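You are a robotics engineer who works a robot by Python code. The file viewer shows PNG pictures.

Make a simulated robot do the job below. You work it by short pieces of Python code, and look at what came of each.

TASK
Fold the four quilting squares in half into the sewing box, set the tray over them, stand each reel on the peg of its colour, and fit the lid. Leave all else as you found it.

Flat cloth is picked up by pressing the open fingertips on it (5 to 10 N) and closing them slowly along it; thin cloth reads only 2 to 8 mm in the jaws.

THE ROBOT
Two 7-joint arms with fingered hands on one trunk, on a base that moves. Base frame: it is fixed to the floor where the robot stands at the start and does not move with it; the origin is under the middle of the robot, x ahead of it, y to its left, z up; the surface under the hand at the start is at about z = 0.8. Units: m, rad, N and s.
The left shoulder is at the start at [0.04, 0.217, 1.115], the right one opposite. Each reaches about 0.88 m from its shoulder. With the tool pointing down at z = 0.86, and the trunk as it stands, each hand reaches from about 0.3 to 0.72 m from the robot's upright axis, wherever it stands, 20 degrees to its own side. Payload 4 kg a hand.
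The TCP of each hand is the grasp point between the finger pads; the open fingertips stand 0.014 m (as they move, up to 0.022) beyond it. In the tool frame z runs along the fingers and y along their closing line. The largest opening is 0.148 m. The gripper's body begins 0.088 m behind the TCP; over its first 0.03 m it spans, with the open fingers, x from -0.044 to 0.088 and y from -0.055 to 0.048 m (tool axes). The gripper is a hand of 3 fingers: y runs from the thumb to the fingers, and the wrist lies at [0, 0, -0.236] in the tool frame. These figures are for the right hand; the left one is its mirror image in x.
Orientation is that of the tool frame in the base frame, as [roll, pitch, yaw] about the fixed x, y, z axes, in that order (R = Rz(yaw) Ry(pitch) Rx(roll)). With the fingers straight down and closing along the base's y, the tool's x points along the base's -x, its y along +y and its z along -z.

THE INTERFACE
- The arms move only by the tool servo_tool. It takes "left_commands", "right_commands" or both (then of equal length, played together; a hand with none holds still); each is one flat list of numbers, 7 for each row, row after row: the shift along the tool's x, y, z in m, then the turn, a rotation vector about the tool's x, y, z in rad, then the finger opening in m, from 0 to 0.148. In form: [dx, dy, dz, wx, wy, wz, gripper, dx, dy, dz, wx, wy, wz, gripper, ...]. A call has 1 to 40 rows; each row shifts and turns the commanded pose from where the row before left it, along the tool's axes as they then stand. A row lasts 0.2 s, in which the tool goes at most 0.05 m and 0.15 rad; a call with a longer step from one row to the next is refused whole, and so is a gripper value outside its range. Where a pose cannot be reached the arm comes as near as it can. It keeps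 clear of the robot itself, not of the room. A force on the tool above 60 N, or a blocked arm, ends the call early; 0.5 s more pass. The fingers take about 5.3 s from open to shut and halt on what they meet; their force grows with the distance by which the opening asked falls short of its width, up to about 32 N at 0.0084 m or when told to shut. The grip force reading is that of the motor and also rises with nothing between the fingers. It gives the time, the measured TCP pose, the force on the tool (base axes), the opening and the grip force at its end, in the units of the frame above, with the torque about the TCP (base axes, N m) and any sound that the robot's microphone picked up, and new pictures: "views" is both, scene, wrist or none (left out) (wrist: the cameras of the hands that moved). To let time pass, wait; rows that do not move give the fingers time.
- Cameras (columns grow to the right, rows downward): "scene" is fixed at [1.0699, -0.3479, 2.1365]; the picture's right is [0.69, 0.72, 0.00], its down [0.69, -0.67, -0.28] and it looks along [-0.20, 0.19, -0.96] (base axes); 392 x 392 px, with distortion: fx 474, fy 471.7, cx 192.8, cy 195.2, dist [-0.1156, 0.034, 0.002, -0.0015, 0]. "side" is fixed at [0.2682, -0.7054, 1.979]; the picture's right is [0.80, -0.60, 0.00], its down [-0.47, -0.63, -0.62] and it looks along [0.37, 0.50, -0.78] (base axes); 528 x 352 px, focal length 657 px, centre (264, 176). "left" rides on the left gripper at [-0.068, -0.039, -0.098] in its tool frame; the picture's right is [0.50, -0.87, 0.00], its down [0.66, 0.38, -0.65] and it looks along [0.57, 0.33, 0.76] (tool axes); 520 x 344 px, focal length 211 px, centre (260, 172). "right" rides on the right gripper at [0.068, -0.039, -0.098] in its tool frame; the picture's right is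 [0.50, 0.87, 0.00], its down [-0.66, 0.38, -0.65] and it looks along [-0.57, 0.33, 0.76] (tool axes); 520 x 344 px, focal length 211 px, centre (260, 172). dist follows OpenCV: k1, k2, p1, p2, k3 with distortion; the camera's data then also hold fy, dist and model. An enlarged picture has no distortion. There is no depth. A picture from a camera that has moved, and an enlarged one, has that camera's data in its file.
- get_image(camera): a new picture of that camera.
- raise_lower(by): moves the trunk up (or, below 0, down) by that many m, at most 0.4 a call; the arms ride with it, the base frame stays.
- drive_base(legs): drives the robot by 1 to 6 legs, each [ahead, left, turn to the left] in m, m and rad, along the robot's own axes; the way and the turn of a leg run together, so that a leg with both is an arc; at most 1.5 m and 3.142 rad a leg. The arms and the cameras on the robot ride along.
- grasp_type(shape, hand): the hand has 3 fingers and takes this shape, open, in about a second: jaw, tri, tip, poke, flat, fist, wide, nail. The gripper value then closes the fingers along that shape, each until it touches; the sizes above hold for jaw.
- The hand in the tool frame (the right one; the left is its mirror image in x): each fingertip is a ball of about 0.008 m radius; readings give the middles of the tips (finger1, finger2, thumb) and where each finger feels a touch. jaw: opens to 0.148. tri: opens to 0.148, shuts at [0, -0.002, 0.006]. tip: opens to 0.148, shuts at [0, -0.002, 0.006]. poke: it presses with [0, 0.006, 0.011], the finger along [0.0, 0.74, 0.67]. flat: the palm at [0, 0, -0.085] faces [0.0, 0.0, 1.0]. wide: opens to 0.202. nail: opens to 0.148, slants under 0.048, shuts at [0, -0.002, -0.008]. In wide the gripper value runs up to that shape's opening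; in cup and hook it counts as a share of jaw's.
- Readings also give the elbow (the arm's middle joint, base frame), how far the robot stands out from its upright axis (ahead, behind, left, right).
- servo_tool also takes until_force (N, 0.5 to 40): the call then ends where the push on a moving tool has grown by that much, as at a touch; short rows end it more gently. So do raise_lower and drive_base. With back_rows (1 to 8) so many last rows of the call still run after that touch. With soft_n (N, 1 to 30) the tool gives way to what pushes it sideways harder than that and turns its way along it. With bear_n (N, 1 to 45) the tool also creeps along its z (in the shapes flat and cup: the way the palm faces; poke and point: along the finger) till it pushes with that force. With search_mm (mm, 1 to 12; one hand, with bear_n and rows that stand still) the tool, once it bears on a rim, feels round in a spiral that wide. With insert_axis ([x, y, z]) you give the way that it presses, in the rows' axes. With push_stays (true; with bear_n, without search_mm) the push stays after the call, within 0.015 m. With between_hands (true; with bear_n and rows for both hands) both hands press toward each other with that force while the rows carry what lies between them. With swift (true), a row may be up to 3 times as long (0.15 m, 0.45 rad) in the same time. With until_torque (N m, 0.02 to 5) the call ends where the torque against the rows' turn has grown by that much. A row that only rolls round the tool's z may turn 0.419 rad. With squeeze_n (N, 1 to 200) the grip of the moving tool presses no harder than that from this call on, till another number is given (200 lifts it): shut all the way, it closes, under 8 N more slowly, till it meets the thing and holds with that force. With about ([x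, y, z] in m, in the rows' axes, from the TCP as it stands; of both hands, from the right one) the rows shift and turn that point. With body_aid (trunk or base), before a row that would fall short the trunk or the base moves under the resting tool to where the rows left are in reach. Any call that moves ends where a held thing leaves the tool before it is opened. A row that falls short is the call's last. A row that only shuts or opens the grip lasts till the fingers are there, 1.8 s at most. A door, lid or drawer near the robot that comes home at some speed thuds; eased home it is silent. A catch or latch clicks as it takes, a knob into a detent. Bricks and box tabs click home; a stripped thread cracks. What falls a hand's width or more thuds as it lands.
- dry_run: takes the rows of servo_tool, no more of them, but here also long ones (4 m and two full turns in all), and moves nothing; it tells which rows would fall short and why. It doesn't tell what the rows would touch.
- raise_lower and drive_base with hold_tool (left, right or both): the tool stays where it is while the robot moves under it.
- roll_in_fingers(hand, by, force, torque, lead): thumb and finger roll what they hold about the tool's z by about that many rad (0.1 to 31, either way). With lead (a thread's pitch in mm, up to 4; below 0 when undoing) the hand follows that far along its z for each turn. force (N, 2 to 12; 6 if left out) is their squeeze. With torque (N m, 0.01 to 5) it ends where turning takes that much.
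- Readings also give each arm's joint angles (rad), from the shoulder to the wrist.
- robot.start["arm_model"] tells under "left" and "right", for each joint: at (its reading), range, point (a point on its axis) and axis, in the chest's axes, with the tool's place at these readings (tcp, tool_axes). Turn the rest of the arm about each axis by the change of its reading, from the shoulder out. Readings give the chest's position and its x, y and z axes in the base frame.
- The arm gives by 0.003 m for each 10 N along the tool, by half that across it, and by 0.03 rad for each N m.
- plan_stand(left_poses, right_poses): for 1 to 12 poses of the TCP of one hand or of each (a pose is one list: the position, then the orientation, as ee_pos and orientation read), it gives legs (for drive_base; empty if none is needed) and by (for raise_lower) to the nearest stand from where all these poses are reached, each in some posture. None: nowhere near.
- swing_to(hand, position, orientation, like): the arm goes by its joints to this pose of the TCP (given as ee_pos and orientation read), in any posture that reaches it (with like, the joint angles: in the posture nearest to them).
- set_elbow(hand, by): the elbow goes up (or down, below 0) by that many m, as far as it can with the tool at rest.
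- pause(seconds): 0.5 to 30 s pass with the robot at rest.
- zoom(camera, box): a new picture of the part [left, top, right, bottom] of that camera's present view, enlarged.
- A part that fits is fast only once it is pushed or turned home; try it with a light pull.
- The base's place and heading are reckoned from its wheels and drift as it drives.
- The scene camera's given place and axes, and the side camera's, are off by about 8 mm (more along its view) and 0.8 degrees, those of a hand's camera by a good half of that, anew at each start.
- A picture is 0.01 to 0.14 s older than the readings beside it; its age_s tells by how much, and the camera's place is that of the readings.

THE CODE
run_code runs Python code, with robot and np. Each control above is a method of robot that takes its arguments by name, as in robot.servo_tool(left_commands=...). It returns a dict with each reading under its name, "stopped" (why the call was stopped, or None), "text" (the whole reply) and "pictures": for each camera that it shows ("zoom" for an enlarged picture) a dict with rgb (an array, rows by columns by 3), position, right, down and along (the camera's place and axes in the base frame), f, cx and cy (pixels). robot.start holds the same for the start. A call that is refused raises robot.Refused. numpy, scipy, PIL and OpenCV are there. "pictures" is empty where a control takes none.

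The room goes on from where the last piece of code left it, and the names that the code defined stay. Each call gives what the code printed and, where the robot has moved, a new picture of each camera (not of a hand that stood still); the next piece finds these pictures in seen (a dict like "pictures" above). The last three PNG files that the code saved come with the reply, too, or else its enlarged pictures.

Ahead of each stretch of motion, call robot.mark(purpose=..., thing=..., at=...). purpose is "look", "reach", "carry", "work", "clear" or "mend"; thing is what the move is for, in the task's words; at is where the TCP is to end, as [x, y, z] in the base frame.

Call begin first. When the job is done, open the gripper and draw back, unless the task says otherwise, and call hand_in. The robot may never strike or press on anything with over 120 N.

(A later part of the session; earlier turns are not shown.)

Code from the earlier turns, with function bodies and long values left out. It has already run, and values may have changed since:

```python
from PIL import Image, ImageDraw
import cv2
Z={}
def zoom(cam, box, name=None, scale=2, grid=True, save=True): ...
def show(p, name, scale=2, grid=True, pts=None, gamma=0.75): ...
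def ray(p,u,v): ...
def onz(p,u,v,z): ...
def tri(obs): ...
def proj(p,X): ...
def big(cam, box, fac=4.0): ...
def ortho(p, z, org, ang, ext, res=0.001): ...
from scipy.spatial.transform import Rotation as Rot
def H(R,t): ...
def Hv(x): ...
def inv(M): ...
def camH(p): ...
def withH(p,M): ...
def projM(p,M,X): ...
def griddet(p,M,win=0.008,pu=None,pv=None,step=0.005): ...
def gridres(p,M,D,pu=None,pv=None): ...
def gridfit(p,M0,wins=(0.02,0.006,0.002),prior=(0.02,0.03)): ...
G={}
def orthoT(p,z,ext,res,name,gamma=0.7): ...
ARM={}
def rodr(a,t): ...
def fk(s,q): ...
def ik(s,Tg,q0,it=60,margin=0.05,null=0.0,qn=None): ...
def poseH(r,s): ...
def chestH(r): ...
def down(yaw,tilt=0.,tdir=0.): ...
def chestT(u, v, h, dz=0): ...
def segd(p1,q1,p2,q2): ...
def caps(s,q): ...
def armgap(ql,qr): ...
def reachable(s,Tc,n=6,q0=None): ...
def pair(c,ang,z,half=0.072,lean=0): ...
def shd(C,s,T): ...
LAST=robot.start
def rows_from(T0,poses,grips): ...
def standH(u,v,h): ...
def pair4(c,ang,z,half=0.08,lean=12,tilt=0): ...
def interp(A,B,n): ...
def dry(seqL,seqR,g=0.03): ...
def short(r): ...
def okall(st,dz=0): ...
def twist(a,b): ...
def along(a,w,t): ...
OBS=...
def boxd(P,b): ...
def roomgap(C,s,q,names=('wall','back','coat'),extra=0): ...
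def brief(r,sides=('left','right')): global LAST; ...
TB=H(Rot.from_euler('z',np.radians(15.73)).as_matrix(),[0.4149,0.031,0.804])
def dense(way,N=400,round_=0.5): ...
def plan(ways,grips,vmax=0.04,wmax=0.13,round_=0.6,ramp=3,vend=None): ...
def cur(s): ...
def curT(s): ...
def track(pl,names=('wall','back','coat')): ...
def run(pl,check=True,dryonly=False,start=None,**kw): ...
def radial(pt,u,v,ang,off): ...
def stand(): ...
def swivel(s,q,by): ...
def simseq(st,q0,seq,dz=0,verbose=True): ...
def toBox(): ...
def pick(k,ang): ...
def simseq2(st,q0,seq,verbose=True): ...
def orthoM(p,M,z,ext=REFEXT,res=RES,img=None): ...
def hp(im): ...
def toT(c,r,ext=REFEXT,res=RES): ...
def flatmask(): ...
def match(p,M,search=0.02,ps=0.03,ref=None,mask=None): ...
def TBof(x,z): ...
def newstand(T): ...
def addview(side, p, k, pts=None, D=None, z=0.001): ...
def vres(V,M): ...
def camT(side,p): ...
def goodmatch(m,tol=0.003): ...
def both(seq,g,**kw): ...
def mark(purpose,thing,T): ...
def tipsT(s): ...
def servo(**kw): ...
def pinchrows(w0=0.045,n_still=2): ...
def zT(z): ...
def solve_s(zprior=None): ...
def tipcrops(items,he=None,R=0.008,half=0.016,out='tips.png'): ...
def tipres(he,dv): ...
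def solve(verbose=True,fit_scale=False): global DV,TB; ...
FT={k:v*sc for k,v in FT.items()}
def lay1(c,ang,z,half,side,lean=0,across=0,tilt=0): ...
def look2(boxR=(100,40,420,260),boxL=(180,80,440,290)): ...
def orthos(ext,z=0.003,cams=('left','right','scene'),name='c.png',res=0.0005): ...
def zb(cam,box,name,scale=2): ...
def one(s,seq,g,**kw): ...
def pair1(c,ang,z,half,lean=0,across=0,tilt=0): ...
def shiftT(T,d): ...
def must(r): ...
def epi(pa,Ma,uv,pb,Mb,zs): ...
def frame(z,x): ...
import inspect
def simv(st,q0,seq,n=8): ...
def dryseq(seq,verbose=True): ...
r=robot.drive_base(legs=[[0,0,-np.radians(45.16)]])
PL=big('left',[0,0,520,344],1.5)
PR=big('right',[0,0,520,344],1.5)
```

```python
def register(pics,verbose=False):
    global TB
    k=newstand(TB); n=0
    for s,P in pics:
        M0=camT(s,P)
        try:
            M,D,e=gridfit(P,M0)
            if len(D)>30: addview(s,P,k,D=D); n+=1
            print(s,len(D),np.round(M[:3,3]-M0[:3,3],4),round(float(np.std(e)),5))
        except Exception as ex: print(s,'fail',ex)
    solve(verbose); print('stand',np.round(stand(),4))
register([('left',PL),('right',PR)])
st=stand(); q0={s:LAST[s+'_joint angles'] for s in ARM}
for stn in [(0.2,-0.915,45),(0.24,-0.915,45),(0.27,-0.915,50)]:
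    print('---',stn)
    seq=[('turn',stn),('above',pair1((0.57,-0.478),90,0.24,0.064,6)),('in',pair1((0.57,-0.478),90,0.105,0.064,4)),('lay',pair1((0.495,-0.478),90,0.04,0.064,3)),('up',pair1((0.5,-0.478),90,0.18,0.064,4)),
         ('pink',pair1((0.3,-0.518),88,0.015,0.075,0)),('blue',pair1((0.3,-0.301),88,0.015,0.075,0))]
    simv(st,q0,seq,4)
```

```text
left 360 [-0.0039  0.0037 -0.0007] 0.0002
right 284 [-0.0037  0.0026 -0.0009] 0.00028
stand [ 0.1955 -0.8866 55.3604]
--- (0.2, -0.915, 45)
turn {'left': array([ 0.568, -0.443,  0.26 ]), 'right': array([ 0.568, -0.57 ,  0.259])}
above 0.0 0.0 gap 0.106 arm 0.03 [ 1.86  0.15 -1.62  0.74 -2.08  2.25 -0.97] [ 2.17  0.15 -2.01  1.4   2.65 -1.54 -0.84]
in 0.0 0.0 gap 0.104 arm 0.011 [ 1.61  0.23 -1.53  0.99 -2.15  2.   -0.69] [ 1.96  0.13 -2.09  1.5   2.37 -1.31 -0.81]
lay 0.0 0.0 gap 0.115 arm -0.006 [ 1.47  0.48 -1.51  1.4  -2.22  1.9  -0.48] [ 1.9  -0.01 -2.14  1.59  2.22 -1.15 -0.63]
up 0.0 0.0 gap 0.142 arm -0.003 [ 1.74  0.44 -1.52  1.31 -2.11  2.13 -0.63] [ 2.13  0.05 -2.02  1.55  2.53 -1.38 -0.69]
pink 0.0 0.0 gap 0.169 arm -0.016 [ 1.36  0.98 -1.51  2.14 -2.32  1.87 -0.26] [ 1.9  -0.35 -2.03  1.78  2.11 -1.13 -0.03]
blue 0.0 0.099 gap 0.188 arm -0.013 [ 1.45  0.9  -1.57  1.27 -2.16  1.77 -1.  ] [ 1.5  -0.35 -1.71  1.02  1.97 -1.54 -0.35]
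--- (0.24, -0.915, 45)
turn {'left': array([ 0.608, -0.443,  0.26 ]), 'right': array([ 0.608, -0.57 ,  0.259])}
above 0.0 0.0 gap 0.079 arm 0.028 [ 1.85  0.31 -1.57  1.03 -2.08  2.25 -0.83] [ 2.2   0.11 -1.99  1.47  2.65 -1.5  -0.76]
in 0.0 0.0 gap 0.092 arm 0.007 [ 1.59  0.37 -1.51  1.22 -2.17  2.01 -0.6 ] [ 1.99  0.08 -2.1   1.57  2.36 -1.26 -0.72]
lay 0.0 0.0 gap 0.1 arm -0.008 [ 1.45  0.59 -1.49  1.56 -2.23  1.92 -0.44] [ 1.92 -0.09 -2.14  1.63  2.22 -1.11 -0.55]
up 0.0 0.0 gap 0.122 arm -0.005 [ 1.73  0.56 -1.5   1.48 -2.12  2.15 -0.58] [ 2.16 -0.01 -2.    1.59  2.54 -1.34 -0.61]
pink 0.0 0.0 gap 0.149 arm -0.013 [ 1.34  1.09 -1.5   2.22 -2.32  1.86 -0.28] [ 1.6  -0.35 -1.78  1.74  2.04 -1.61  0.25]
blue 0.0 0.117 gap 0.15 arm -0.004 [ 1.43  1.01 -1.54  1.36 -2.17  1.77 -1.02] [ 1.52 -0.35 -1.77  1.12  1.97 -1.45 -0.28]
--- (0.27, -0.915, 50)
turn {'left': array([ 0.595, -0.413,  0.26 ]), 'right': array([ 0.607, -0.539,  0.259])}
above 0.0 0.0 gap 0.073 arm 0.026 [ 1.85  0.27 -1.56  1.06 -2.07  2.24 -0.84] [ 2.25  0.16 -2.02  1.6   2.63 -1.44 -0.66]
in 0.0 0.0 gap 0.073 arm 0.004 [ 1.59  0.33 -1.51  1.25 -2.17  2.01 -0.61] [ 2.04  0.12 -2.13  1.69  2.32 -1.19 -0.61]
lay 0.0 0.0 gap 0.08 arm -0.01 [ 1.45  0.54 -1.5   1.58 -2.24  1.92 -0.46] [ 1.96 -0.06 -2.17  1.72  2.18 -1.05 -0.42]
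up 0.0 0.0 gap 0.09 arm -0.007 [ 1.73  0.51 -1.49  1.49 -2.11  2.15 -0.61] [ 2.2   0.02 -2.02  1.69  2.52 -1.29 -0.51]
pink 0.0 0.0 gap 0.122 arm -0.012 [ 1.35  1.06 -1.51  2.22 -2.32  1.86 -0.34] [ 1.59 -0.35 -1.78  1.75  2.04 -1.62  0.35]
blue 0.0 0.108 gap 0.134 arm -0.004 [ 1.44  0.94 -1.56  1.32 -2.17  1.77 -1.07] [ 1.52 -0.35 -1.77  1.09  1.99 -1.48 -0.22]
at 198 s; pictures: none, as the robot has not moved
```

```python
for stn in [(0.24,-0.915,55),(0.28,-0.915,58),(0.32,-0.915,62),(0.36,-0.915,68)]:
    print('---',stn)
    seq=[('turn',stn),('above',pair1((0.57,-0.478),90,0.24,0.064,6)),('in',pair1((0.57,-0.478),90,0.105,0.064,4)),('lay',pair1((0.495,-0.478),90,0.04,0.064,3)),('up',pair1((0.5,-0.478),90,0.18,0.064,4)),
         ('pink',pair1((0.3,-0.518),88,0.015,0.075,0)),('blue',pair1((0.3,-0.301),88,0.015,0.075,0))]
    simv(st,q0,seq,4); t=dryseq(seq,False); print(short(t))
```

```text
--- (0.24, -0.915, 55)
turn {'left': array([ 0.52 , -0.386,  0.26 ]), 'right': array([ 0.543, -0.511,  0.259])}
above 0.0 0.0 gap 0.093 arm 0.028 [ 1.86 -0.01 -1.62  0.66 -2.06  2.26 -1.06] [ 2.27  0.3  -2.08  1.65  2.6  -1.45 -0.67]
in 0.0 0.0 gap 0.074 arm 0.008 [ 1.61  0.08 -1.54  0.94 -2.14  1.99 -0.76] [ 2.05  0.28 -2.17  1.74  2.29 -1.21 -0.61]
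lay 0.0 0.0 gap 0.08 arm -0.009 [ 1.48  0.33 -1.53  1.36 -2.21  1.9  -0.55] [ 1.96  0.1  -2.2   1.79  2.13 -1.06 -0.4 ]
up 0.0 0.0 gap 0.088 arm -0.006 [ 1.74  0.3  -1.52  1.26 -2.1   2.12 -0.7 ] [ 2.2   0.17 -2.08  1.76  2.49 -1.3  -0.51]
pink 0.0 0.0 gap 0.119 arm -0.013 [ 1.39  0.85 -1.54  2.08 -2.32  1.87 -0.36] [ 2.   -0.35 -2.11  1.86  2.11 -0.96  0.09]
blue 0.0 0.056 gap 0.183 arm -0.01 [ 1.47  0.71 -1.59  1.15 -2.15  1.77 -1.11] [ 1.54 -0.35 -1.78  1.    2.09 -1.55 -0.29]
right hand would fall short: row 6 (row 6: joint 2 at its end (1 is at the shoulder); short by 0.063 m and 0.0 rad; no clear posture reaches the last pose from here; it does with the base 0.071 m ahead and 0.071 to the left; it does with the tool turned by [0.14, 0.227, 0.0] rad about the base axes; with body_aid the robot looks for a place from which the rows are in reach)
--- (0.28, -0.915, 58)
turn {'left': array([ 0.532, -0.373,  0.26 ]), 'right': array([ 0.561, -0.496,  0.259])}
above 0.0 0.0 gap 0.071 arm 0.027 [ 1.86  0.07 -1.57  0.87 -2.05  2.24 -0.97] [ 2.31  0.3  -2.09  1.74  2.6  -1.4  -0.57]
in 0.0 0.0 gap 0.055 arm 0.004 [ 1.6   0.14 -1.53  1.1  -2.15  2.   -0.71] [ 2.09  0.26 -2.19  1.84  2.26 -1.15 -0.49]
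lay 0.0 0.0 gap 0.052 arm -0.01 [ 1.47  0.37 -1.52  1.46 -2.23  1.91 -0.55] [ 1.99  0.05 -2.22  1.85  2.11 -1.01 -0.29]
up 0.0 0.0 gap 0.06 arm -0.007 [ 1.74  0.34 -1.51  1.37 -2.1   2.13 -0.69] [ 2.24  0.14 -2.08  1.82  2.48 -1.25 -0.41]
pink 0.0 0.0 gap 0.094 arm -0.011 [ 1.38  0.89 -1.53  2.12 -2.32  1.87 -0.41] [ 1.89 -0.35 -2.01  1.83  2.08 -1.15  0.27]
blue 0.0 0.059 gap 0.158 arm -0.007 [ 1.47  0.73 -1.59  1.17 -2.15  1.77 -1.15] [ 1.48 -0.35 -1.65  0.98  1.98 -1.63 -0.18]
right hand would fall short: row 6 (row 6: joint 2 at its end (1 is at the shoulder); short by 0.076 m and 0.0 rad; no clear posture reaches the last pose from here; it does with the base 0.071 m ahead and 0.071 to the left; it does with the tool turned by [0.14, 0.209, 0.0] rad about the base axes; with body_aid the robot looks for a place from which the rows are in reach)
--- (0.32, -0.915, 62)
turn {'left': array([ 0.534, -0.356,  0.26 ]), 'right': array([ 0.571, -0.478,  0.259])}
above 0.0 0.0 gap 0.042 arm 0.024 [ 1.86  0.1  -1.55  1.   -2.04  2.23 -0.94] [ 2.36  0.29 -2.1   1.83  2.59 -1.34 -0.46]
in 0.0 0.0 gap 0.031 arm 0.002 [ 1.6   0.16 -1.52  1.2  -2.16  2.01 -0.7 ] [ 2.14  0.24 -2.22  1.92  2.23 -1.08 -0.36]
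lay 0.0 0.0 gap 0.023 arm -0.01 [ 1.47  0.38 -1.52  1.52 -2.23  1.92 -0.57] [ 2.03  0.02 -2.25  1.91  2.09 -0.95 -0.16]
up 0.0 0.0 gap 0.033 arm -0.007 [ 1.73  0.35 -1.5   1.44 -2.09  2.13 -0.71] [ 2.27  0.12 -2.09  1.87  2.48 -1.2  -0.31]
pink 0.0 0.0 gap 0.071 arm -0.008 [ 1.38  0.91 -1.54  2.14 -2.32  1.86 -0.49] [ 1.77 -0.35 -1.91  1.79  2.06 -1.34  0.43]
blue 0.0 0.06 gap 0.138 arm -0.001 [ 1.47  0.71 -1.59  1.16 -2.15  1.77 -1.22] [ 1.48 -0.35 -1.65  0.98  1.98 -1.63 -0.11]
right hand would fall short: row 6 (row 6: joint 2 at its end (1 is at the shoulder); short by 0.086 m and 0.0 rad; no clear posture reaches the last pose from here; it does with the base 0.071 m ahead and 0.071 to the left; it does with the tool turned by [0.157, 0.209, 0.0] rad about the base axes; with body_aid the robot looks for a place from which the rows are in reach)
--- (0.36, -0.915, 68)
turn {'left': array([ 0.514, -0.337,  0.26 ]), 'right': array([ 0.564, -0.454,  0.259])}
above 0.0 0.0 gap 0.013 arm 0.022 [ 1.86  0.08 -1.54  1.04 -2.03  2.23 -0.97] [ 2.42  0.31 -2.14  1.92  2.59 -1.29 -0.35]
in 0.0 0.0 gap 0.005 arm 0.003 [ 1.6   0.13 -1.52  1.24 -2.15  2.01 -0.74] [ 2.19  0.24 -2.26  2.02  2.2  -1.01 -0.22]
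lay 0.0 0.0 gap -0.009 arm -0.007 [ 1.47  0.35 -1.53  1.54 -2.23  1.92 -0.62] [ 2.07 -0.   -2.28  1.97  2.05 -0.89 -0.02]
up 0.0 0.0 gap 0.011 arm -0.005 [ 1.74  0.32 -1.5   1.46 -2.08  2.13 -0.76] [ 2.32  0.12 -2.11  1.94  2.47 -1.15 -0.19]
pink 0.0 0.0 gap 0.05 arm -0.005 [ 1.4   0.89 -1.55  2.11 -2.31  1.85 -0.59] [ 1.71 -0.35 -1.87  1.76  2.06 -1.43  0.56]
blue 0.0 0.052 gap 0.128 arm 0.005 [ 1.48  0.62 -1.6   1.08 -2.14  1.76 -1.31] [ 1.49 -0.35 -1.66  0.95  2.   -1.64 -0.04]
right hand would fall short: row 6 (row 6: joint 2 at its end (1 is at the shoulder); short by 0.078 m and 0.0 rad; no clear posture reaches the last pose from here; it does with the base 0.071 m ahead and 0.071 to the left; it does with the tool turned by [0.175, 0.192, 0.0] rad about the base axes; with body_aid the robot looks for a place from which the rows are in reach)
at 201 s; pictures: scene, side
```

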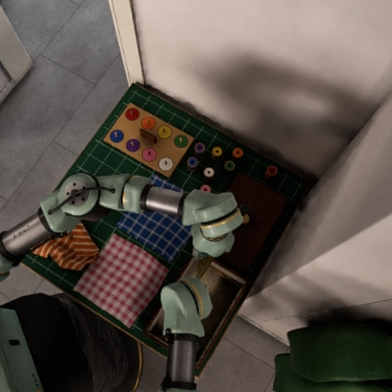

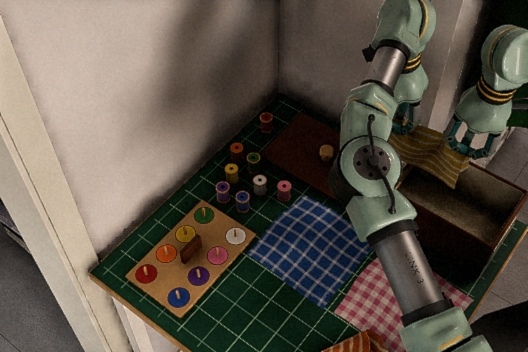

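```python
tw=twist(stand(),(0.207,-0.917,47)); print(tw)
mark('mend','yellow quilting square',H(np.eye(3),[0.56,-0.43,0.26]))
r=robot.drive_base(legs=[tw]); brief(r)
PL=big('left',[0,0,520,344],1.5); PR=big('right',[0,0,520,344],1.5)
register([('left',PL),('right',PR)])
show(PL,'a',1.3,grid=False,gamma=0.6); show(PR,'b',1.3,grid=False,gamma=0.6)
print(curT('left')[:3,3],curT('right')[:3,3])
```

```text
[-0.01650286800797312, -0.02799637714900939, -0.14591693272531214]
t 202.8 stopped: None | robot [0.8848, -0.801, 1.099]
  left pos [ 1.089  -0.2355  1.0598] F [0.2, 0.5, -0.3] T [-0.14, 0.02, 0.02] w 0.0 gf 31.8 q [1.888, 0.171, -1.576, 0.881, -2.075, 2.269, -0.848] elb [0.838, -0.342, 1.228]
  right pos [ 1.1283 -0.3559  1.059 ] F [-0.1, -0.4, 0.3] T [0.07, -0.02, 0.03] w 0.0136 gf 32.3 q [2.232, 0.216, -2.002, 1.508, 2.662, -1.545, -0.808] elb [1.274, -0.624, 1.327]
  >> the trunk leant on something, up to 5 N
  >> stops so far: 1
left 278 [-0.0001  0.0025  0.0016] 0.00022
right 256 [-0.0007  0.0007 -0.    ] 0.00032
stand [ 0.2125 -0.9192 47.1088]
[ 0.5643 -0.4302  0.2593] [ 0.5692 -0.5568  0.2586]
at 203 s; pictures: scene, right, left, side, a.png, b.png
```

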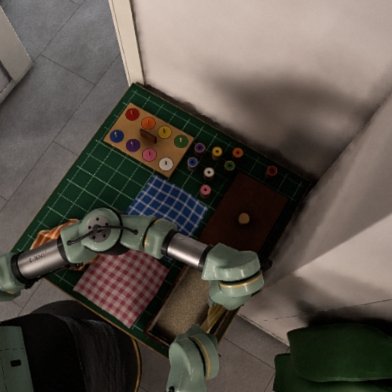

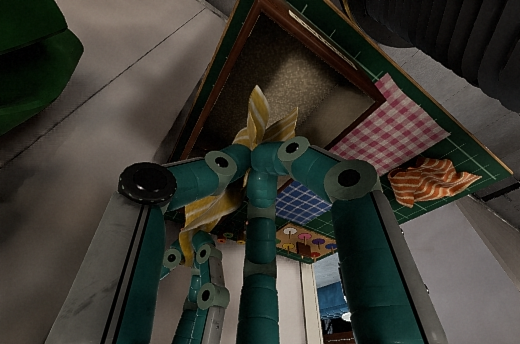

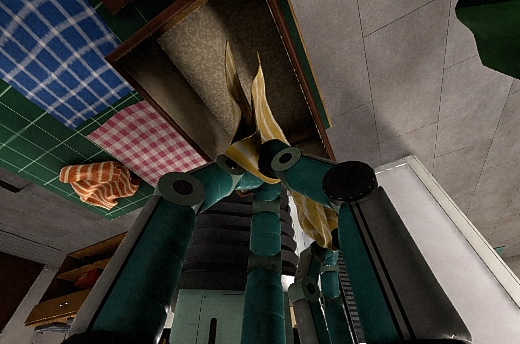

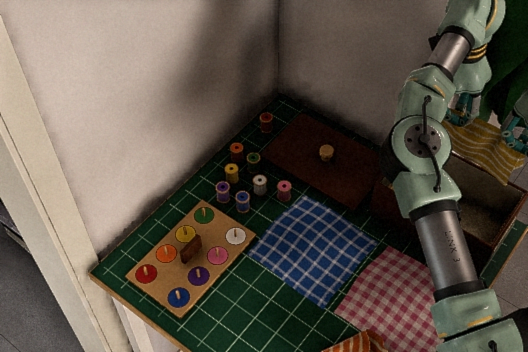

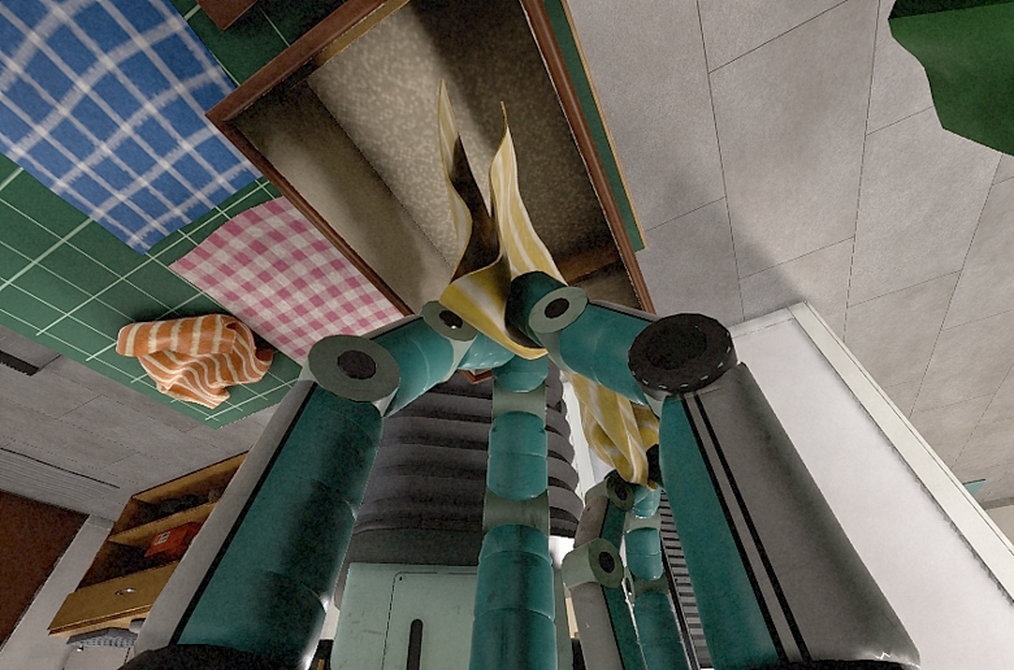

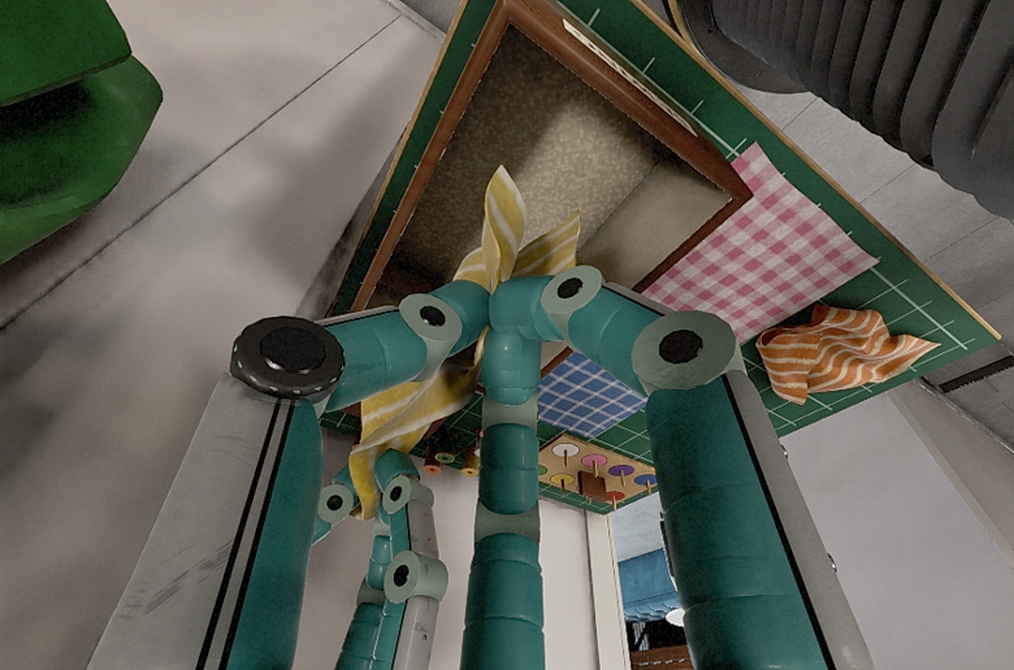

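```python
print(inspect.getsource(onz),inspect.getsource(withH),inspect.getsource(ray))
a=zb('side',[420,90,528,200],'a'); 
cl=withH(PL,camT('left',PL)); cr=withH(PR,camT('right',PR))
print(onz(cl,222/1.3,122/1.3,0.118),onz(cr,510/1.3,22/1.3,0.118),onz(cr,727/1.3,195/1.3,0.118))
for c,s,pts in ((cl,'left',[(443,80),(503,102)]),(cr,'right',[(501,166),(579,209)])):
    for u,v in pts: print(s,[np.round(onz(c,u/1.3,v/1.3,z),3) for z in (0.18,0.165,0.15)])
```

```text
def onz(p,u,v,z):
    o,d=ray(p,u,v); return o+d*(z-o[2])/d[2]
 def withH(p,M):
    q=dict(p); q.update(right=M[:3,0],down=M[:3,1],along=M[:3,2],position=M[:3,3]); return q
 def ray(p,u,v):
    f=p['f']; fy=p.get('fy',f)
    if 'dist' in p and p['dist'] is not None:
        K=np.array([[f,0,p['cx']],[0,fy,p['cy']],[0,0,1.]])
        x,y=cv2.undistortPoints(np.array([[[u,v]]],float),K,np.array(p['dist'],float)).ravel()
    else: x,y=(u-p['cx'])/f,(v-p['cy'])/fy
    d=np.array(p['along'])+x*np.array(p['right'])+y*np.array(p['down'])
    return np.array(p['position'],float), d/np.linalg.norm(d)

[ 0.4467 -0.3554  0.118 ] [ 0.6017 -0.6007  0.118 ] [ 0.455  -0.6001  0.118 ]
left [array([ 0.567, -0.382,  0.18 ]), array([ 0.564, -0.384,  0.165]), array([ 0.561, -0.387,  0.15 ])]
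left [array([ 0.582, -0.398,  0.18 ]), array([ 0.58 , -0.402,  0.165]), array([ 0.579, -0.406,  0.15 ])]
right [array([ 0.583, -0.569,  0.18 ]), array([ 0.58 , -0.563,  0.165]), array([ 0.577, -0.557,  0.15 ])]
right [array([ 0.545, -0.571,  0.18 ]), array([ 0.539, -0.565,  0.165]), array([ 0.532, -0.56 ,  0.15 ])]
at 204 s; pictures: a.png
```

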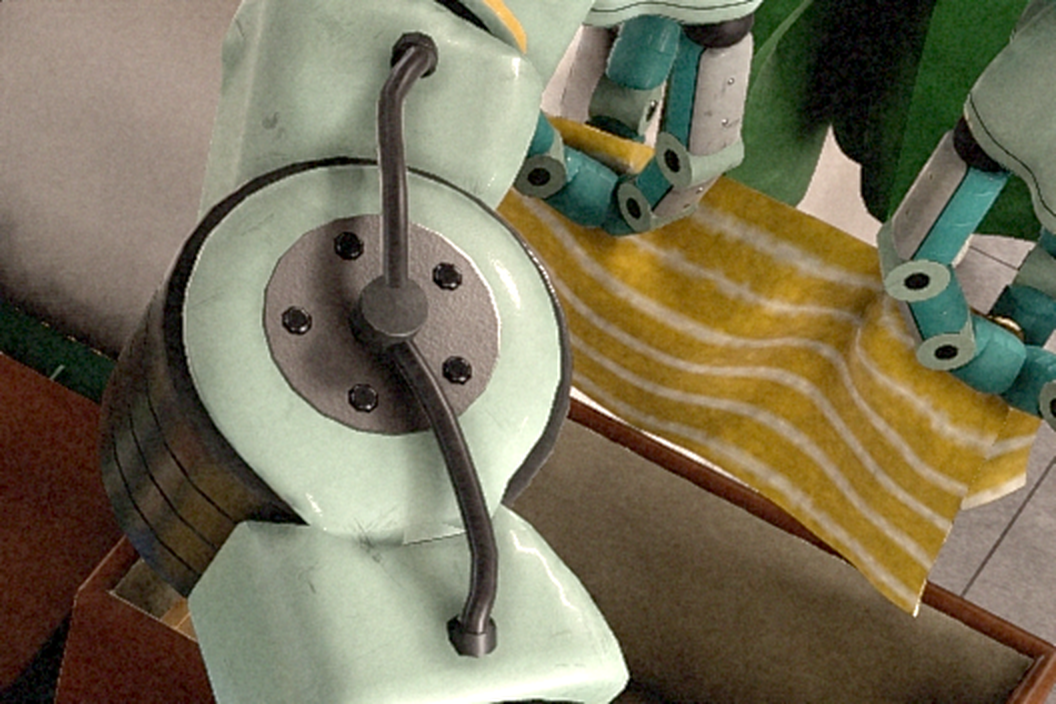

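```python
cs=withH(Z['a'],G['side'][0])
print(tri([(cs,916/2,612/2),(cr,579/1.3,209/1.3)]),tri([(cs,1024/2,485/2),(cr,501/1.3,166/1.3)]))
print({k:np.round(v,4) for k,v in FT.items() if k.startswith(('box','bin','ledge'))})
def overlay(P,M,segs,name,scale=1.3,gamma=0.6):
    im=(255*(P['rgb']/255.)**gamma).astype(np.uint8); im=cv2.resize(im,None,fx=scale,fy=scale,interpolation=cv2.INTER_CUBIC)
    for a,b in segs:
        uv=projM(P,M,np.array([a,b]))*scale-0.5
        cv2.line(im,tuple(np.round(uv[0]*16).astype(int)),tuple(np.round(uv[1]*16).astype(int)),(0,255,255),1,cv2.LINE_AA,4)
    Image.fromarray(im).save(name+'.png')
def rect(c,ang,a,b,z):
    R=Rot.from_euler('z',ang,degrees=True).as_matrix(); P=[np.array([c[0],c[1],z])+R@np.array([x*a,y*b,0]) for x,y in ((1,1),(-1,1),(-1,-1),(1,-1))]
    return [(P[i],P[(i+1)%4]) for i in range(4)]
sg=rect((0.525,-0.478),0,0.076,0.121,0.118)+rect((0.525,-0.478),0,0.084,0.129,0.118)+rect((0.525,-0.478),0,0.076,0.121,0.006)
overlay(PL,camT('left',PL),sg,'a'); overlay(PR,camT('right',PR),sg,'b')
```

```text
(array([ 0.5427, -0.5692,  0.1751]), [0.0, 0.0]) (array([ 0.5859, -0.5763,  0.1984]), [0.0002, 0.0002])
{'box1': array([ 0.4409, -0.3493,  0.1191]), 'box2': array([ 0.6082, -0.3497,  0.1162]), 'box3': array([ 0.6076, -0.6052,  0.1168]), 'box4': array([ 0.4413, -0.6067,  0.1184]), 'bin1': array([ 0.4485, -0.3568,  0.1136]), 'bin2': array([ 0.6015, -0.3568,  0.1125]), 'bin3': array([ 0.6008, -0.599 ,  0.1148]), 'bin4': array([ 0.4492, -0.5999,  0.1153]), 'ledge2': array([ 0.6005, -0.3593,  0.0498])}
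at 204 s; pictures: a.png, b.png
```

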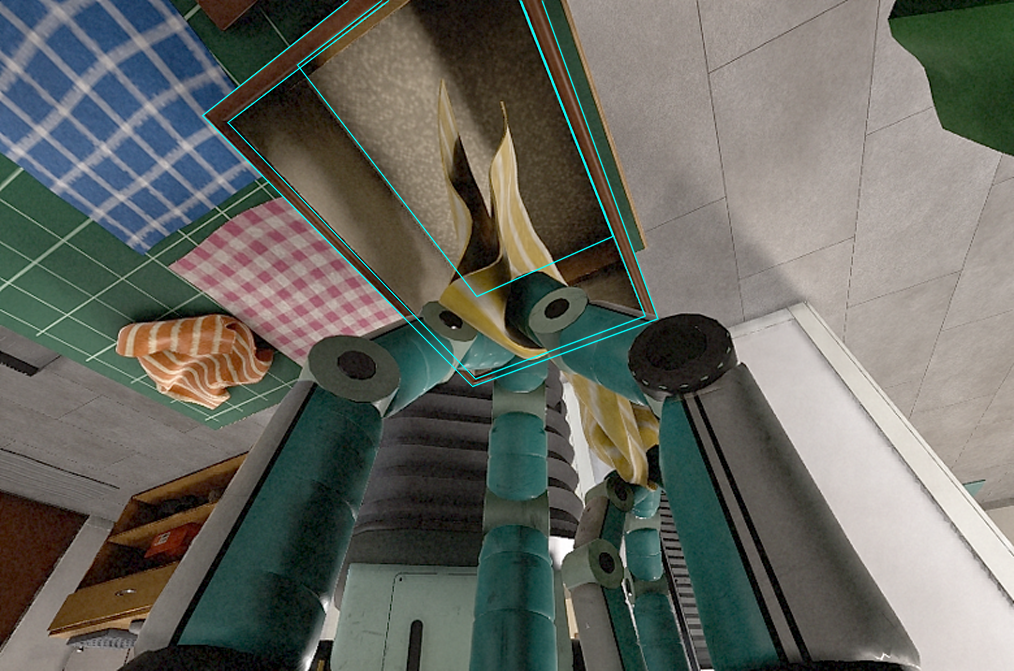

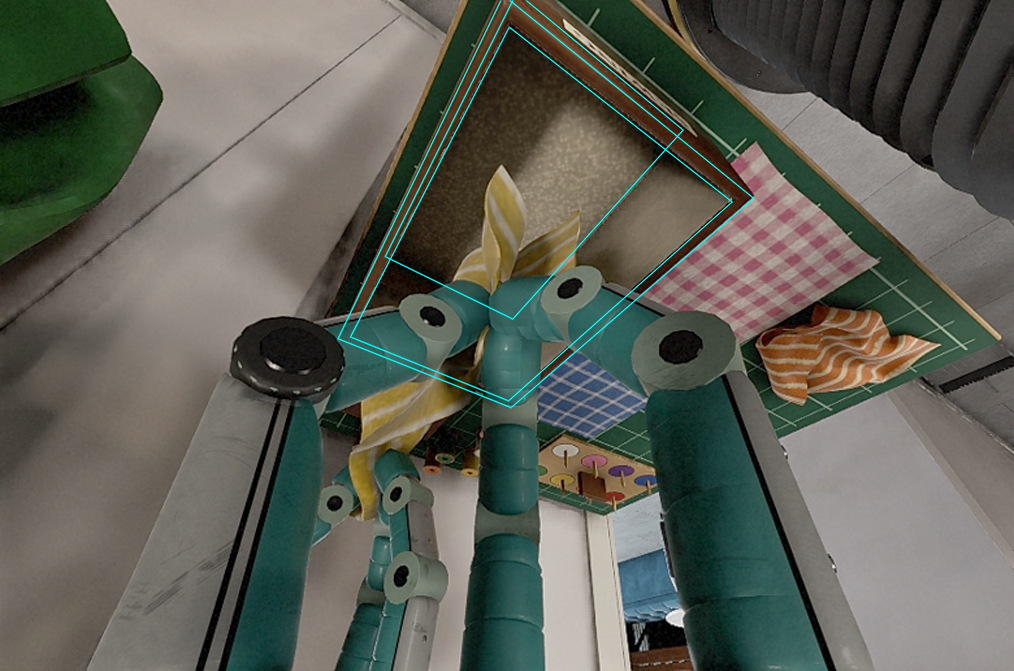

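```python
BX=dict(c=np.array([0.525,-0.478]),a=0.076,b=0.121,t=0.008,h=0.118,ang=0.)
def handpts(side,w):
    rt=w/2+0.008; k=w/0.046; P=[]
    ch=np.array([[rt,0.006,0.0093],[rt+0.017-0.007*k,-0.008-0.004*k,0.011],[0.043+0.01*k,-0.046,0.011],[0.036,-0.085,0.011]])
    for th in (-90,30,150):
        d=np.array([np.cos(np.radians(th)),np.sin(np.radians(th))])
        for a,b in zip(ch[:-1],ch[1:]):
            for t in np.linspace(0,1,5): c=a+(b-a)*t; P.append([*(d*c[0]),c[1],c[2]])
    for x in np.linspace(-0.044,0.044,7):
        for y in np.linspace(-0.055,0.048,7):
            if np.hypot(x,y)<0.06:
                for z in (-0.088,-0.11,-0.136): P.append([x,y,z,0])
    sg=1 if side=='right' else -1
    for x in np.linspace(0.045,0.088,6):
        for y in (-0.055,-0.04,-0.022):
            for z in (-0.088,-0.118): P.append([sg*x,y,z,0])
    return np.array(P)
def boxgap(T,side,w,extra=()):
    hp_=handpts(side,w); P=hp_[:,:3]@T[:3,:3].T+T[:3,3]; Q=P.copy()
    Q[:,:2]=(P[:,:2]-BX['c'])@Rot.from_euler('z',BX['ang'],degrees=True).as_matrix()[:2,:2]
    a,b,t,h=BX['a'],BX['b'],BX['t'],BX['h']
    W={'+u':([a,-b-t,0],[a+t,b+t,h]),'-u':([-a-t,-b-t,0],[-a,b+t,h]),'+v':([-a-t,b,0],[a+t,b+t,h]),'-v':([-a-t,-b-t,0],[a+t,-b,h]),'l+':([-a,b-0.012,0],[a,b,0.05]),'l-':([-a,-b,0],[a,-b+0.012,0.05])}
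    out={n:(sd(Q,B)-hp_[:,3]).min() for n,B in W.items()}
    out['back']=(sd(P,OBS['back'])-hp_[:,3]).min(); out['wall']=(sd(P,OBS['wall'])-hp_[:,3]).min()
    n=min(out,key=out.get); return round(float(out[n]),4),n
def sd(P,B):
    lo,hi=np.array(B[0],float),np.array(B[1],float); q=np.abs(P-(lo+hi)/2)-(hi-lo)/2
    return np.linalg.norm(np.maximum(q,0),axis=1)+np.minimum(q.max(1),0)
def handgap(Tl,Tr,wl,wr):
    a=handpts('left',wl); b=handpts('right',wr); A=a[:,:3]@Tl[:3,:3].T+Tl[:3,3]; B=b[:,:3]@Tr[:3,:3].T+Tr[:3,3]
    return round(float((np.linalg.norm(A[:,None]-B[None],axis=2)-a[:,3][:,None]-b[:,3][None]).min()),4)
def plgaps(pl):
    for s in pl: print(s,[boxgap(inv(TB)@P,s,g) for P,g in zip(*pl[s])])
    if len(pl)==2: print('hands',[handgap(a,b,c,d) for a,b,c,d in zip(pl['left'][0],pl['right'][0],pl['left'][1],pl['right'][1])])
vc=-0.478
LAYP=[(0.572,0.17,18,0.064,5),(0.574,0.103,25,0.064,3),(0.535,0.084,18,0.063,3),(0.506,0.062,6,0.062,3),(0.494,0.041,0,0.062,3)]
seq=[pair1((u,vc),90,z,h,ln,tilt=t) for u,z,t,h,ln in LAYP]
pl=both(seq,0.0,vmax=[0.022,0.016,0.01,0.01,0.008,0.008],wmax=0.08)
plgaps(pl); print(track(pl,('coat','back'))); run(pl,dryonly=True)
```

```text
left [(0.0242, 'back'), (0.0265, 'back'), (0.0304, 'back'), (0.0339, 'back'), (0.0371, 'back'), (0.0401, 'back'), (0.0303, '+u'), (0.019, '+u'), (0.011, '+u'), (0.0049, '+u'), (0.0015, '+u'), (0.0039, '+u'), (0.0094, '+v'), (0.0082, '+v'), (0.0076, '+v'), (0.0075, '+v'), (0.0077, '+v'), (0.008, '+v'), (0.0082, '+v'), (0.0084, '+v'), (0.0084, '+v'), (0.0084, '+v'), (0.0084, '+v'), (0.0076, '+v')]
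right [(0.1208, '+u'), (0.1081, '+u'), (0.0902, '+u'), (0.0735, '+u'), (0.0579, '+u'), (0.0434, '+u'), (0.0303, '+u'), (0.019, '+u'), (0.011, '+u'), (0.0049, '+u'), (0.0015, '+u'), (0.0039, '+u'), (0.0094, '-v'), (0.0082, '-v'), (0.0076, '-v'), (0.0075, '-v'), (0.0077, '-v'), (0.008, '-v'), (0.0082, '-v'), (0.0084, '-v'), (0.0084, '-v'), (0.0084, '-v'), (0.0084, '-v'), (0.0076, '-v')]
hands [0.0399, 0.0399, 0.0398, 0.0398, 0.0398, 0.0395, 0.039, 0.0384, 0.0378, 0.0372, 0.0366, 0.0361, 0.0356, 0.0352, 0.0347, 0.0342, 0.0338, 0.0333, 0.0328, 0.0325, 0.0324, 0.0324, 0.0324, 0.0324]
{'left': (array([ 1.46,  0.46, -1.5 ,  1.41, -2.23,  1.9 , -0.49]), array([ 0.215, -0.399,  0.279]), {'coat': 0.117, 'back': 0.019}), 'right': (array([ 1.89,  0.01, -2.14,  1.61,  2.19, -1.15, -0.57]), array([ 0.622, -0.76 ,  0.412]), {'coat': 0.112, 'back': 0.14})}
DRY 24 rows: every row is in reach
at 204 s; pictures: scene, side
```

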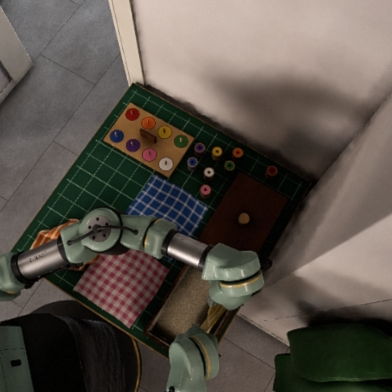

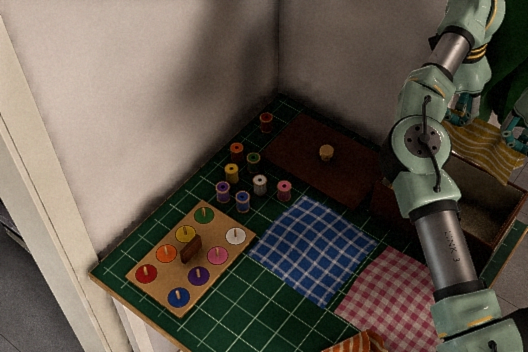

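```python
seq=[pair1((u,vc),90,z,h,ln,tilt=t) for u,z,t,h,ln in [(0.571,0.17,18,0.064,5),(0.569,0.105,25,0.064,3)]]
pl=both(seq,0.0,vmax=[0.022,0.018,0.012],wmax=0.08); plgaps(pl)
mark('carry','yellow quilting square',pair1((0.494,vc),90,0.041,0.062,3)[0])
r=must(run(pl))
a=zb('left',[0,0,520,344],'a'); b=zb('right',[0,0,520,344],'b')
```

```text
left [(0.0243, 'back'), (0.027, 'back'), (0.0313, 'back'), (0.0353, 'back'), (0.0392, 'back'), (0.0372, '+u'), (0.0238, '+u'), (0.0147, '+u'), (0.0081, '+u'), (0.0042, '+u'), (0.0026, '+u')]
right [(0.1206, '+u'), (0.1073, '+u'), (0.0882, '+u'), (0.0701, '+u'), (0.053, '+u'), (0.0372, '+u'), (0.0238, '+u'), (0.0147, '+u'), (0.0081, '+u'), (0.0042, '+u'), (0.0026, '+u')]
hands [0.0399, 0.0399, 0.0398, 0.0398, 0.0397, 0.0393, 0.0386, 0.0378, 0.0371, 0.0366, 0.0364]
11 rows
t 207.1 stopped: None | robot [0.8848, -0.801, 1.099]
  left pos [ 1.0884 -0.2192  0.9055] F [-0.9, 0.0, -0.5] T [-0.08, -0.17, 0.0] w 0.0 gf 32.0 q [1.401, 0.513, -1.258, 1.532, -2.232, 1.613, -0.337] elb [0.721, -0.302, 1.067]
  right pos [ 1.1245 -0.3419  0.9058] F [1.0, 0.4, -0.2] T [-0.05, 0.11, 0.07] w 0.0134 gf 31.9 q [2.094, -0.08, -2.231, 1.672, 2.122, -1.375, -0.361] elb [1.194, -0.551, 1.279]
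  >> left joints allow a turn about the tool's z of: [2.793, -3.665]
  >> right joints allow a turn about the tool's z of: [3.665, -3.316]
  >> stops so far: 1
at 208 s; pictures: scene, right, left, side, a.png, b.png
```

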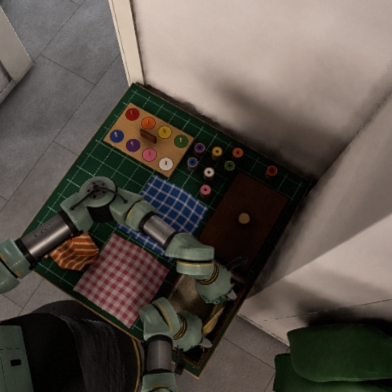

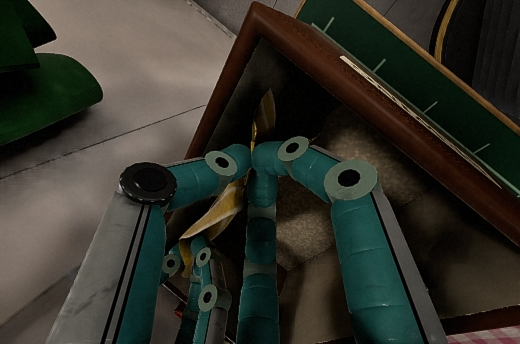

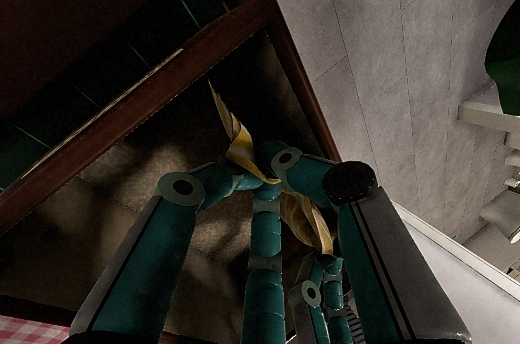

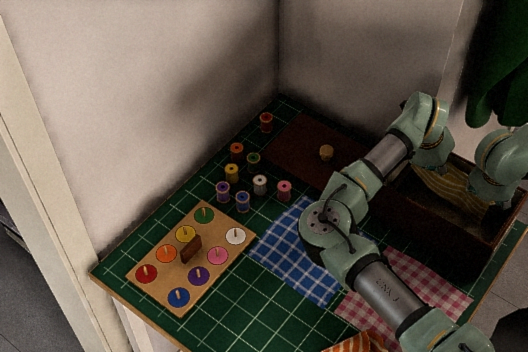

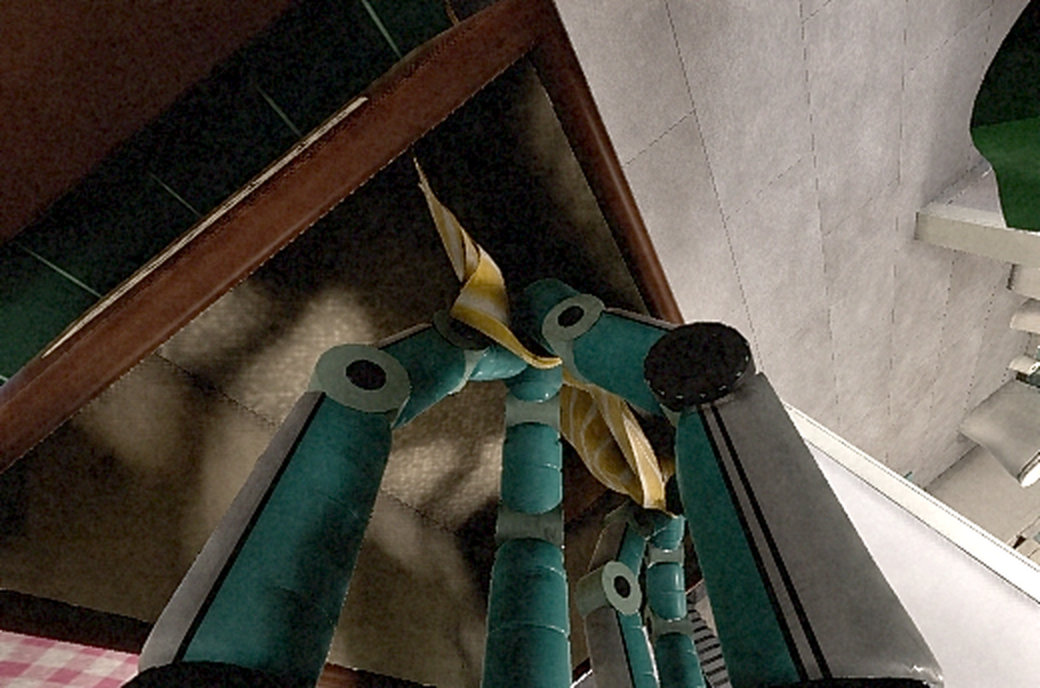

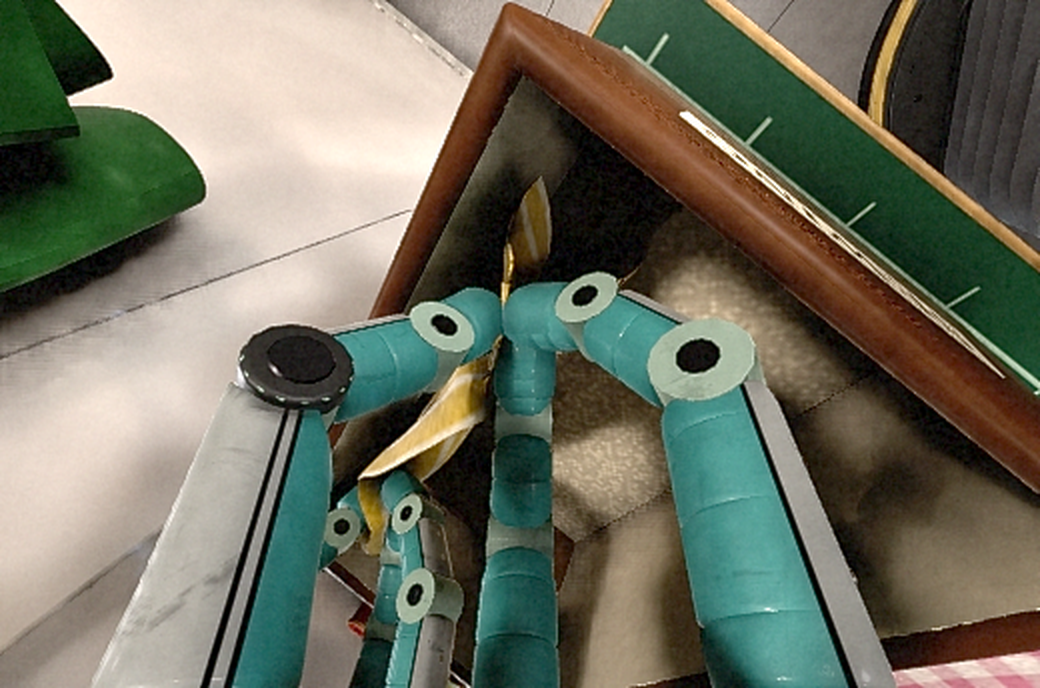

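```python
za=withH(Z['a'],camT('left',Z['a'])); zb_=withH(Z['b'],camT('right',Z['b']))
for c,s,pts in ((za,'left',[(415,157)]),(zb_,'right',[(641,268),(542,178)])):
    for u,v in pts: print(s,[(np.round(onz(c,u/2,v/2,z),3),round(float(np.linalg.norm(onz(c,u/2,v/2,z)-curT(s)[:3,3])),3)) for z in (0.045,0.03,0.02,0.01)])
print(curT('left')[:3,3],curT('right')[:3,3])
a=zb('side',[400,130,528,230],'a'); b=zb('scene',[170,270,260,370],'b')
```

```text
left [(array([ 0.578, -0.371,  0.045]), 0.075), (array([ 0.579, -0.374,  0.03 ]), 0.086), (array([ 0.58 , -0.376,  0.02 ]), 0.094), (array([ 0.581, -0.378,  0.01 ]), 0.103)]
right [(array([ 0.552, -0.561,  0.045]), 0.065), (array([ 0.551, -0.556,  0.03 ]), 0.079), (array([ 0.55 , -0.552,  0.02 ]), 0.088), (array([ 0.549, -0.549,  0.01 ]), 0.098)]
right [(array([ 0.602, -0.564,  0.045]), 0.072), (array([ 0.605, -0.559,  0.03 ]), 0.085), (array([ 0.608, -0.556,  0.02 ]), 0.095), (array([ 0.61 , -0.552,  0.01 ]), 0.104)]
[ 0.568  -0.4145  0.105 ] [ 0.5692 -0.5424  0.1054]
at 211 s; pictures: a.png, b.png
```

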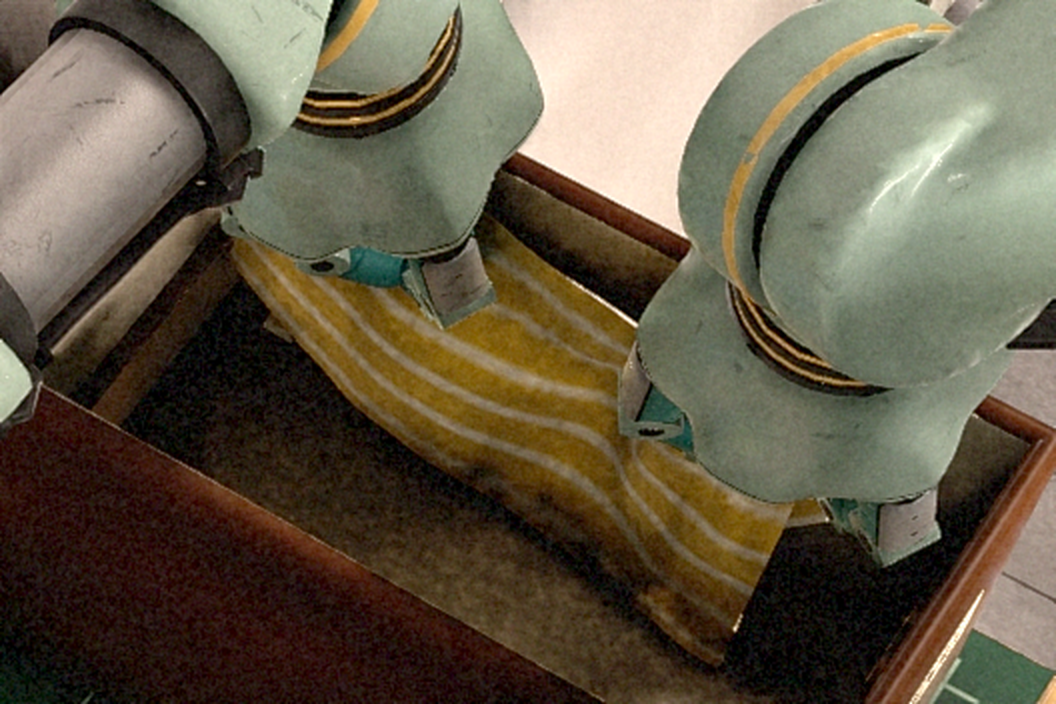

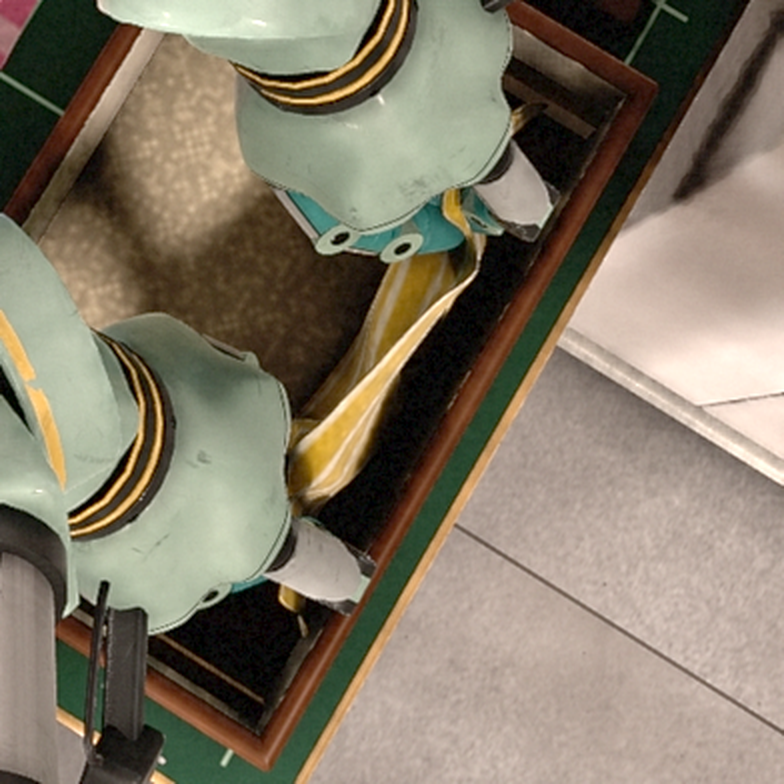

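```python
seq=[pair1((u,vc),90,z,h,ln,tilt=t) for u,z,t,h,ln in [(0.555,0.087,23,0.064,3),(0.52,0.081,12,0.0635,3),(0.496,0.070,-2,0.063,3),(0.485,0.058,-10,0.062,3)]]
pl=both(seq,0.0,vmax=[0.008,0.008,0.008,0.007,0.006],wmax=0.07,ramp=2); plgaps(pl); print(track(pl,('coat','back')))
print([boxgap(seq[-1][0],'left',w) for w in (0.02,0.03,0.04)])
gm=min(boxgap(inv(TB)@P,s,0)[0] for s in pl for P in pl[s][0]); assert gm>0.001,gm
mark('work','yellow quilting square',seq[-1][0])
r=must(run(pl,until_force=6))
a=zb('left',[0,0,520,344],'a'); b=zb('right',[0,0,520,344],'b'); c=zb('scene',[160,250,265,370],'c')
```

```text
left [(0.0048, '+u'), (0.0087, '+u'), (0.007, '+v'), (0.0066, '+v'), (0.0066, '+v'), (0.0067, '+v'), (0.0069, '+v'), (0.0069, '+v'), (0.007, '+v'), (0.0072, '+v'), (0.0073, '+v'), (0.0075, '+v'), (0.0079, '+v'), (0.0082, '+v'), (0.0084, '+v')]
right [(0.0038, '+u'), (0.0081, '+u'), (0.0069, '-v'), (0.0065, '-v'), (0.0066, '-v'), (0.0067, '-v'), (0.0069, '-v'), (0.0069, '-v'), (0.007, '-v'), (0.0072, '-v'), (0.0073, '-v'), (0.0075, '-v'), (0.0079, '-v'), (0.0082, '-v'), (0.0084, '-v')]
hands [0.0365, 0.0365, 0.0364, 0.0363, 0.0361, 0.0359, 0.0357, 0.0355, 0.0352, 0.0349, 0.0347, 0.0342, 0.0335, 0.0328, 0.0324]
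{'left': (array([ 1.57,  0.36, -1.64,  1.26, -2.18,  2.05, -0.61]), array([ 0.247, -0.412,  0.309]), {'coat': 0.161, 'back': 0.057}), 'right': (array([ 1.81,  0.11, -2.  ,  1.58,  2.29, -1.22, -0.67]), array([ 0.652, -0.781,  0.389]), {'coat': 0.109, 'back': 0.133})}
[(0.0046, '+v'), (0.0028, '+v'), (0.0009, '+v')]
15 rows
t 215.9 stopped: None | robot [0.8848, -0.801, 1.099]
  left pos [ 1.0101 -0.2433  0.8588] F [0.7, 0.2, 0.2] T [-0.04, 0.12, 0.01] w 0.0 gf 31.7 q [1.574, 0.372, -1.642, 1.295, -2.171, 2.044, -0.578] elb [0.775, -0.305, 1.113]
  right pos [ 1.0441 -0.362   0.8583] F [-0.1, 0.4, 1.0] T [-0.04, -0.05, 0.04] w 0.0134 gf 32.0 q [1.819, 0.12, -1.991, 1.609, 2.269, -1.218, -0.642] elb [1.272, -0.552, 1.191]
  >> left joints allow a turn about the tool's z of: [2.443, -3.84]
  >> right joints allow a turn about the tool's z of: [4.189, -3.142]
  >> stops so far: 1
at 216 s; pictures: scene, right, left, side, a.png, b.png, c.png
```

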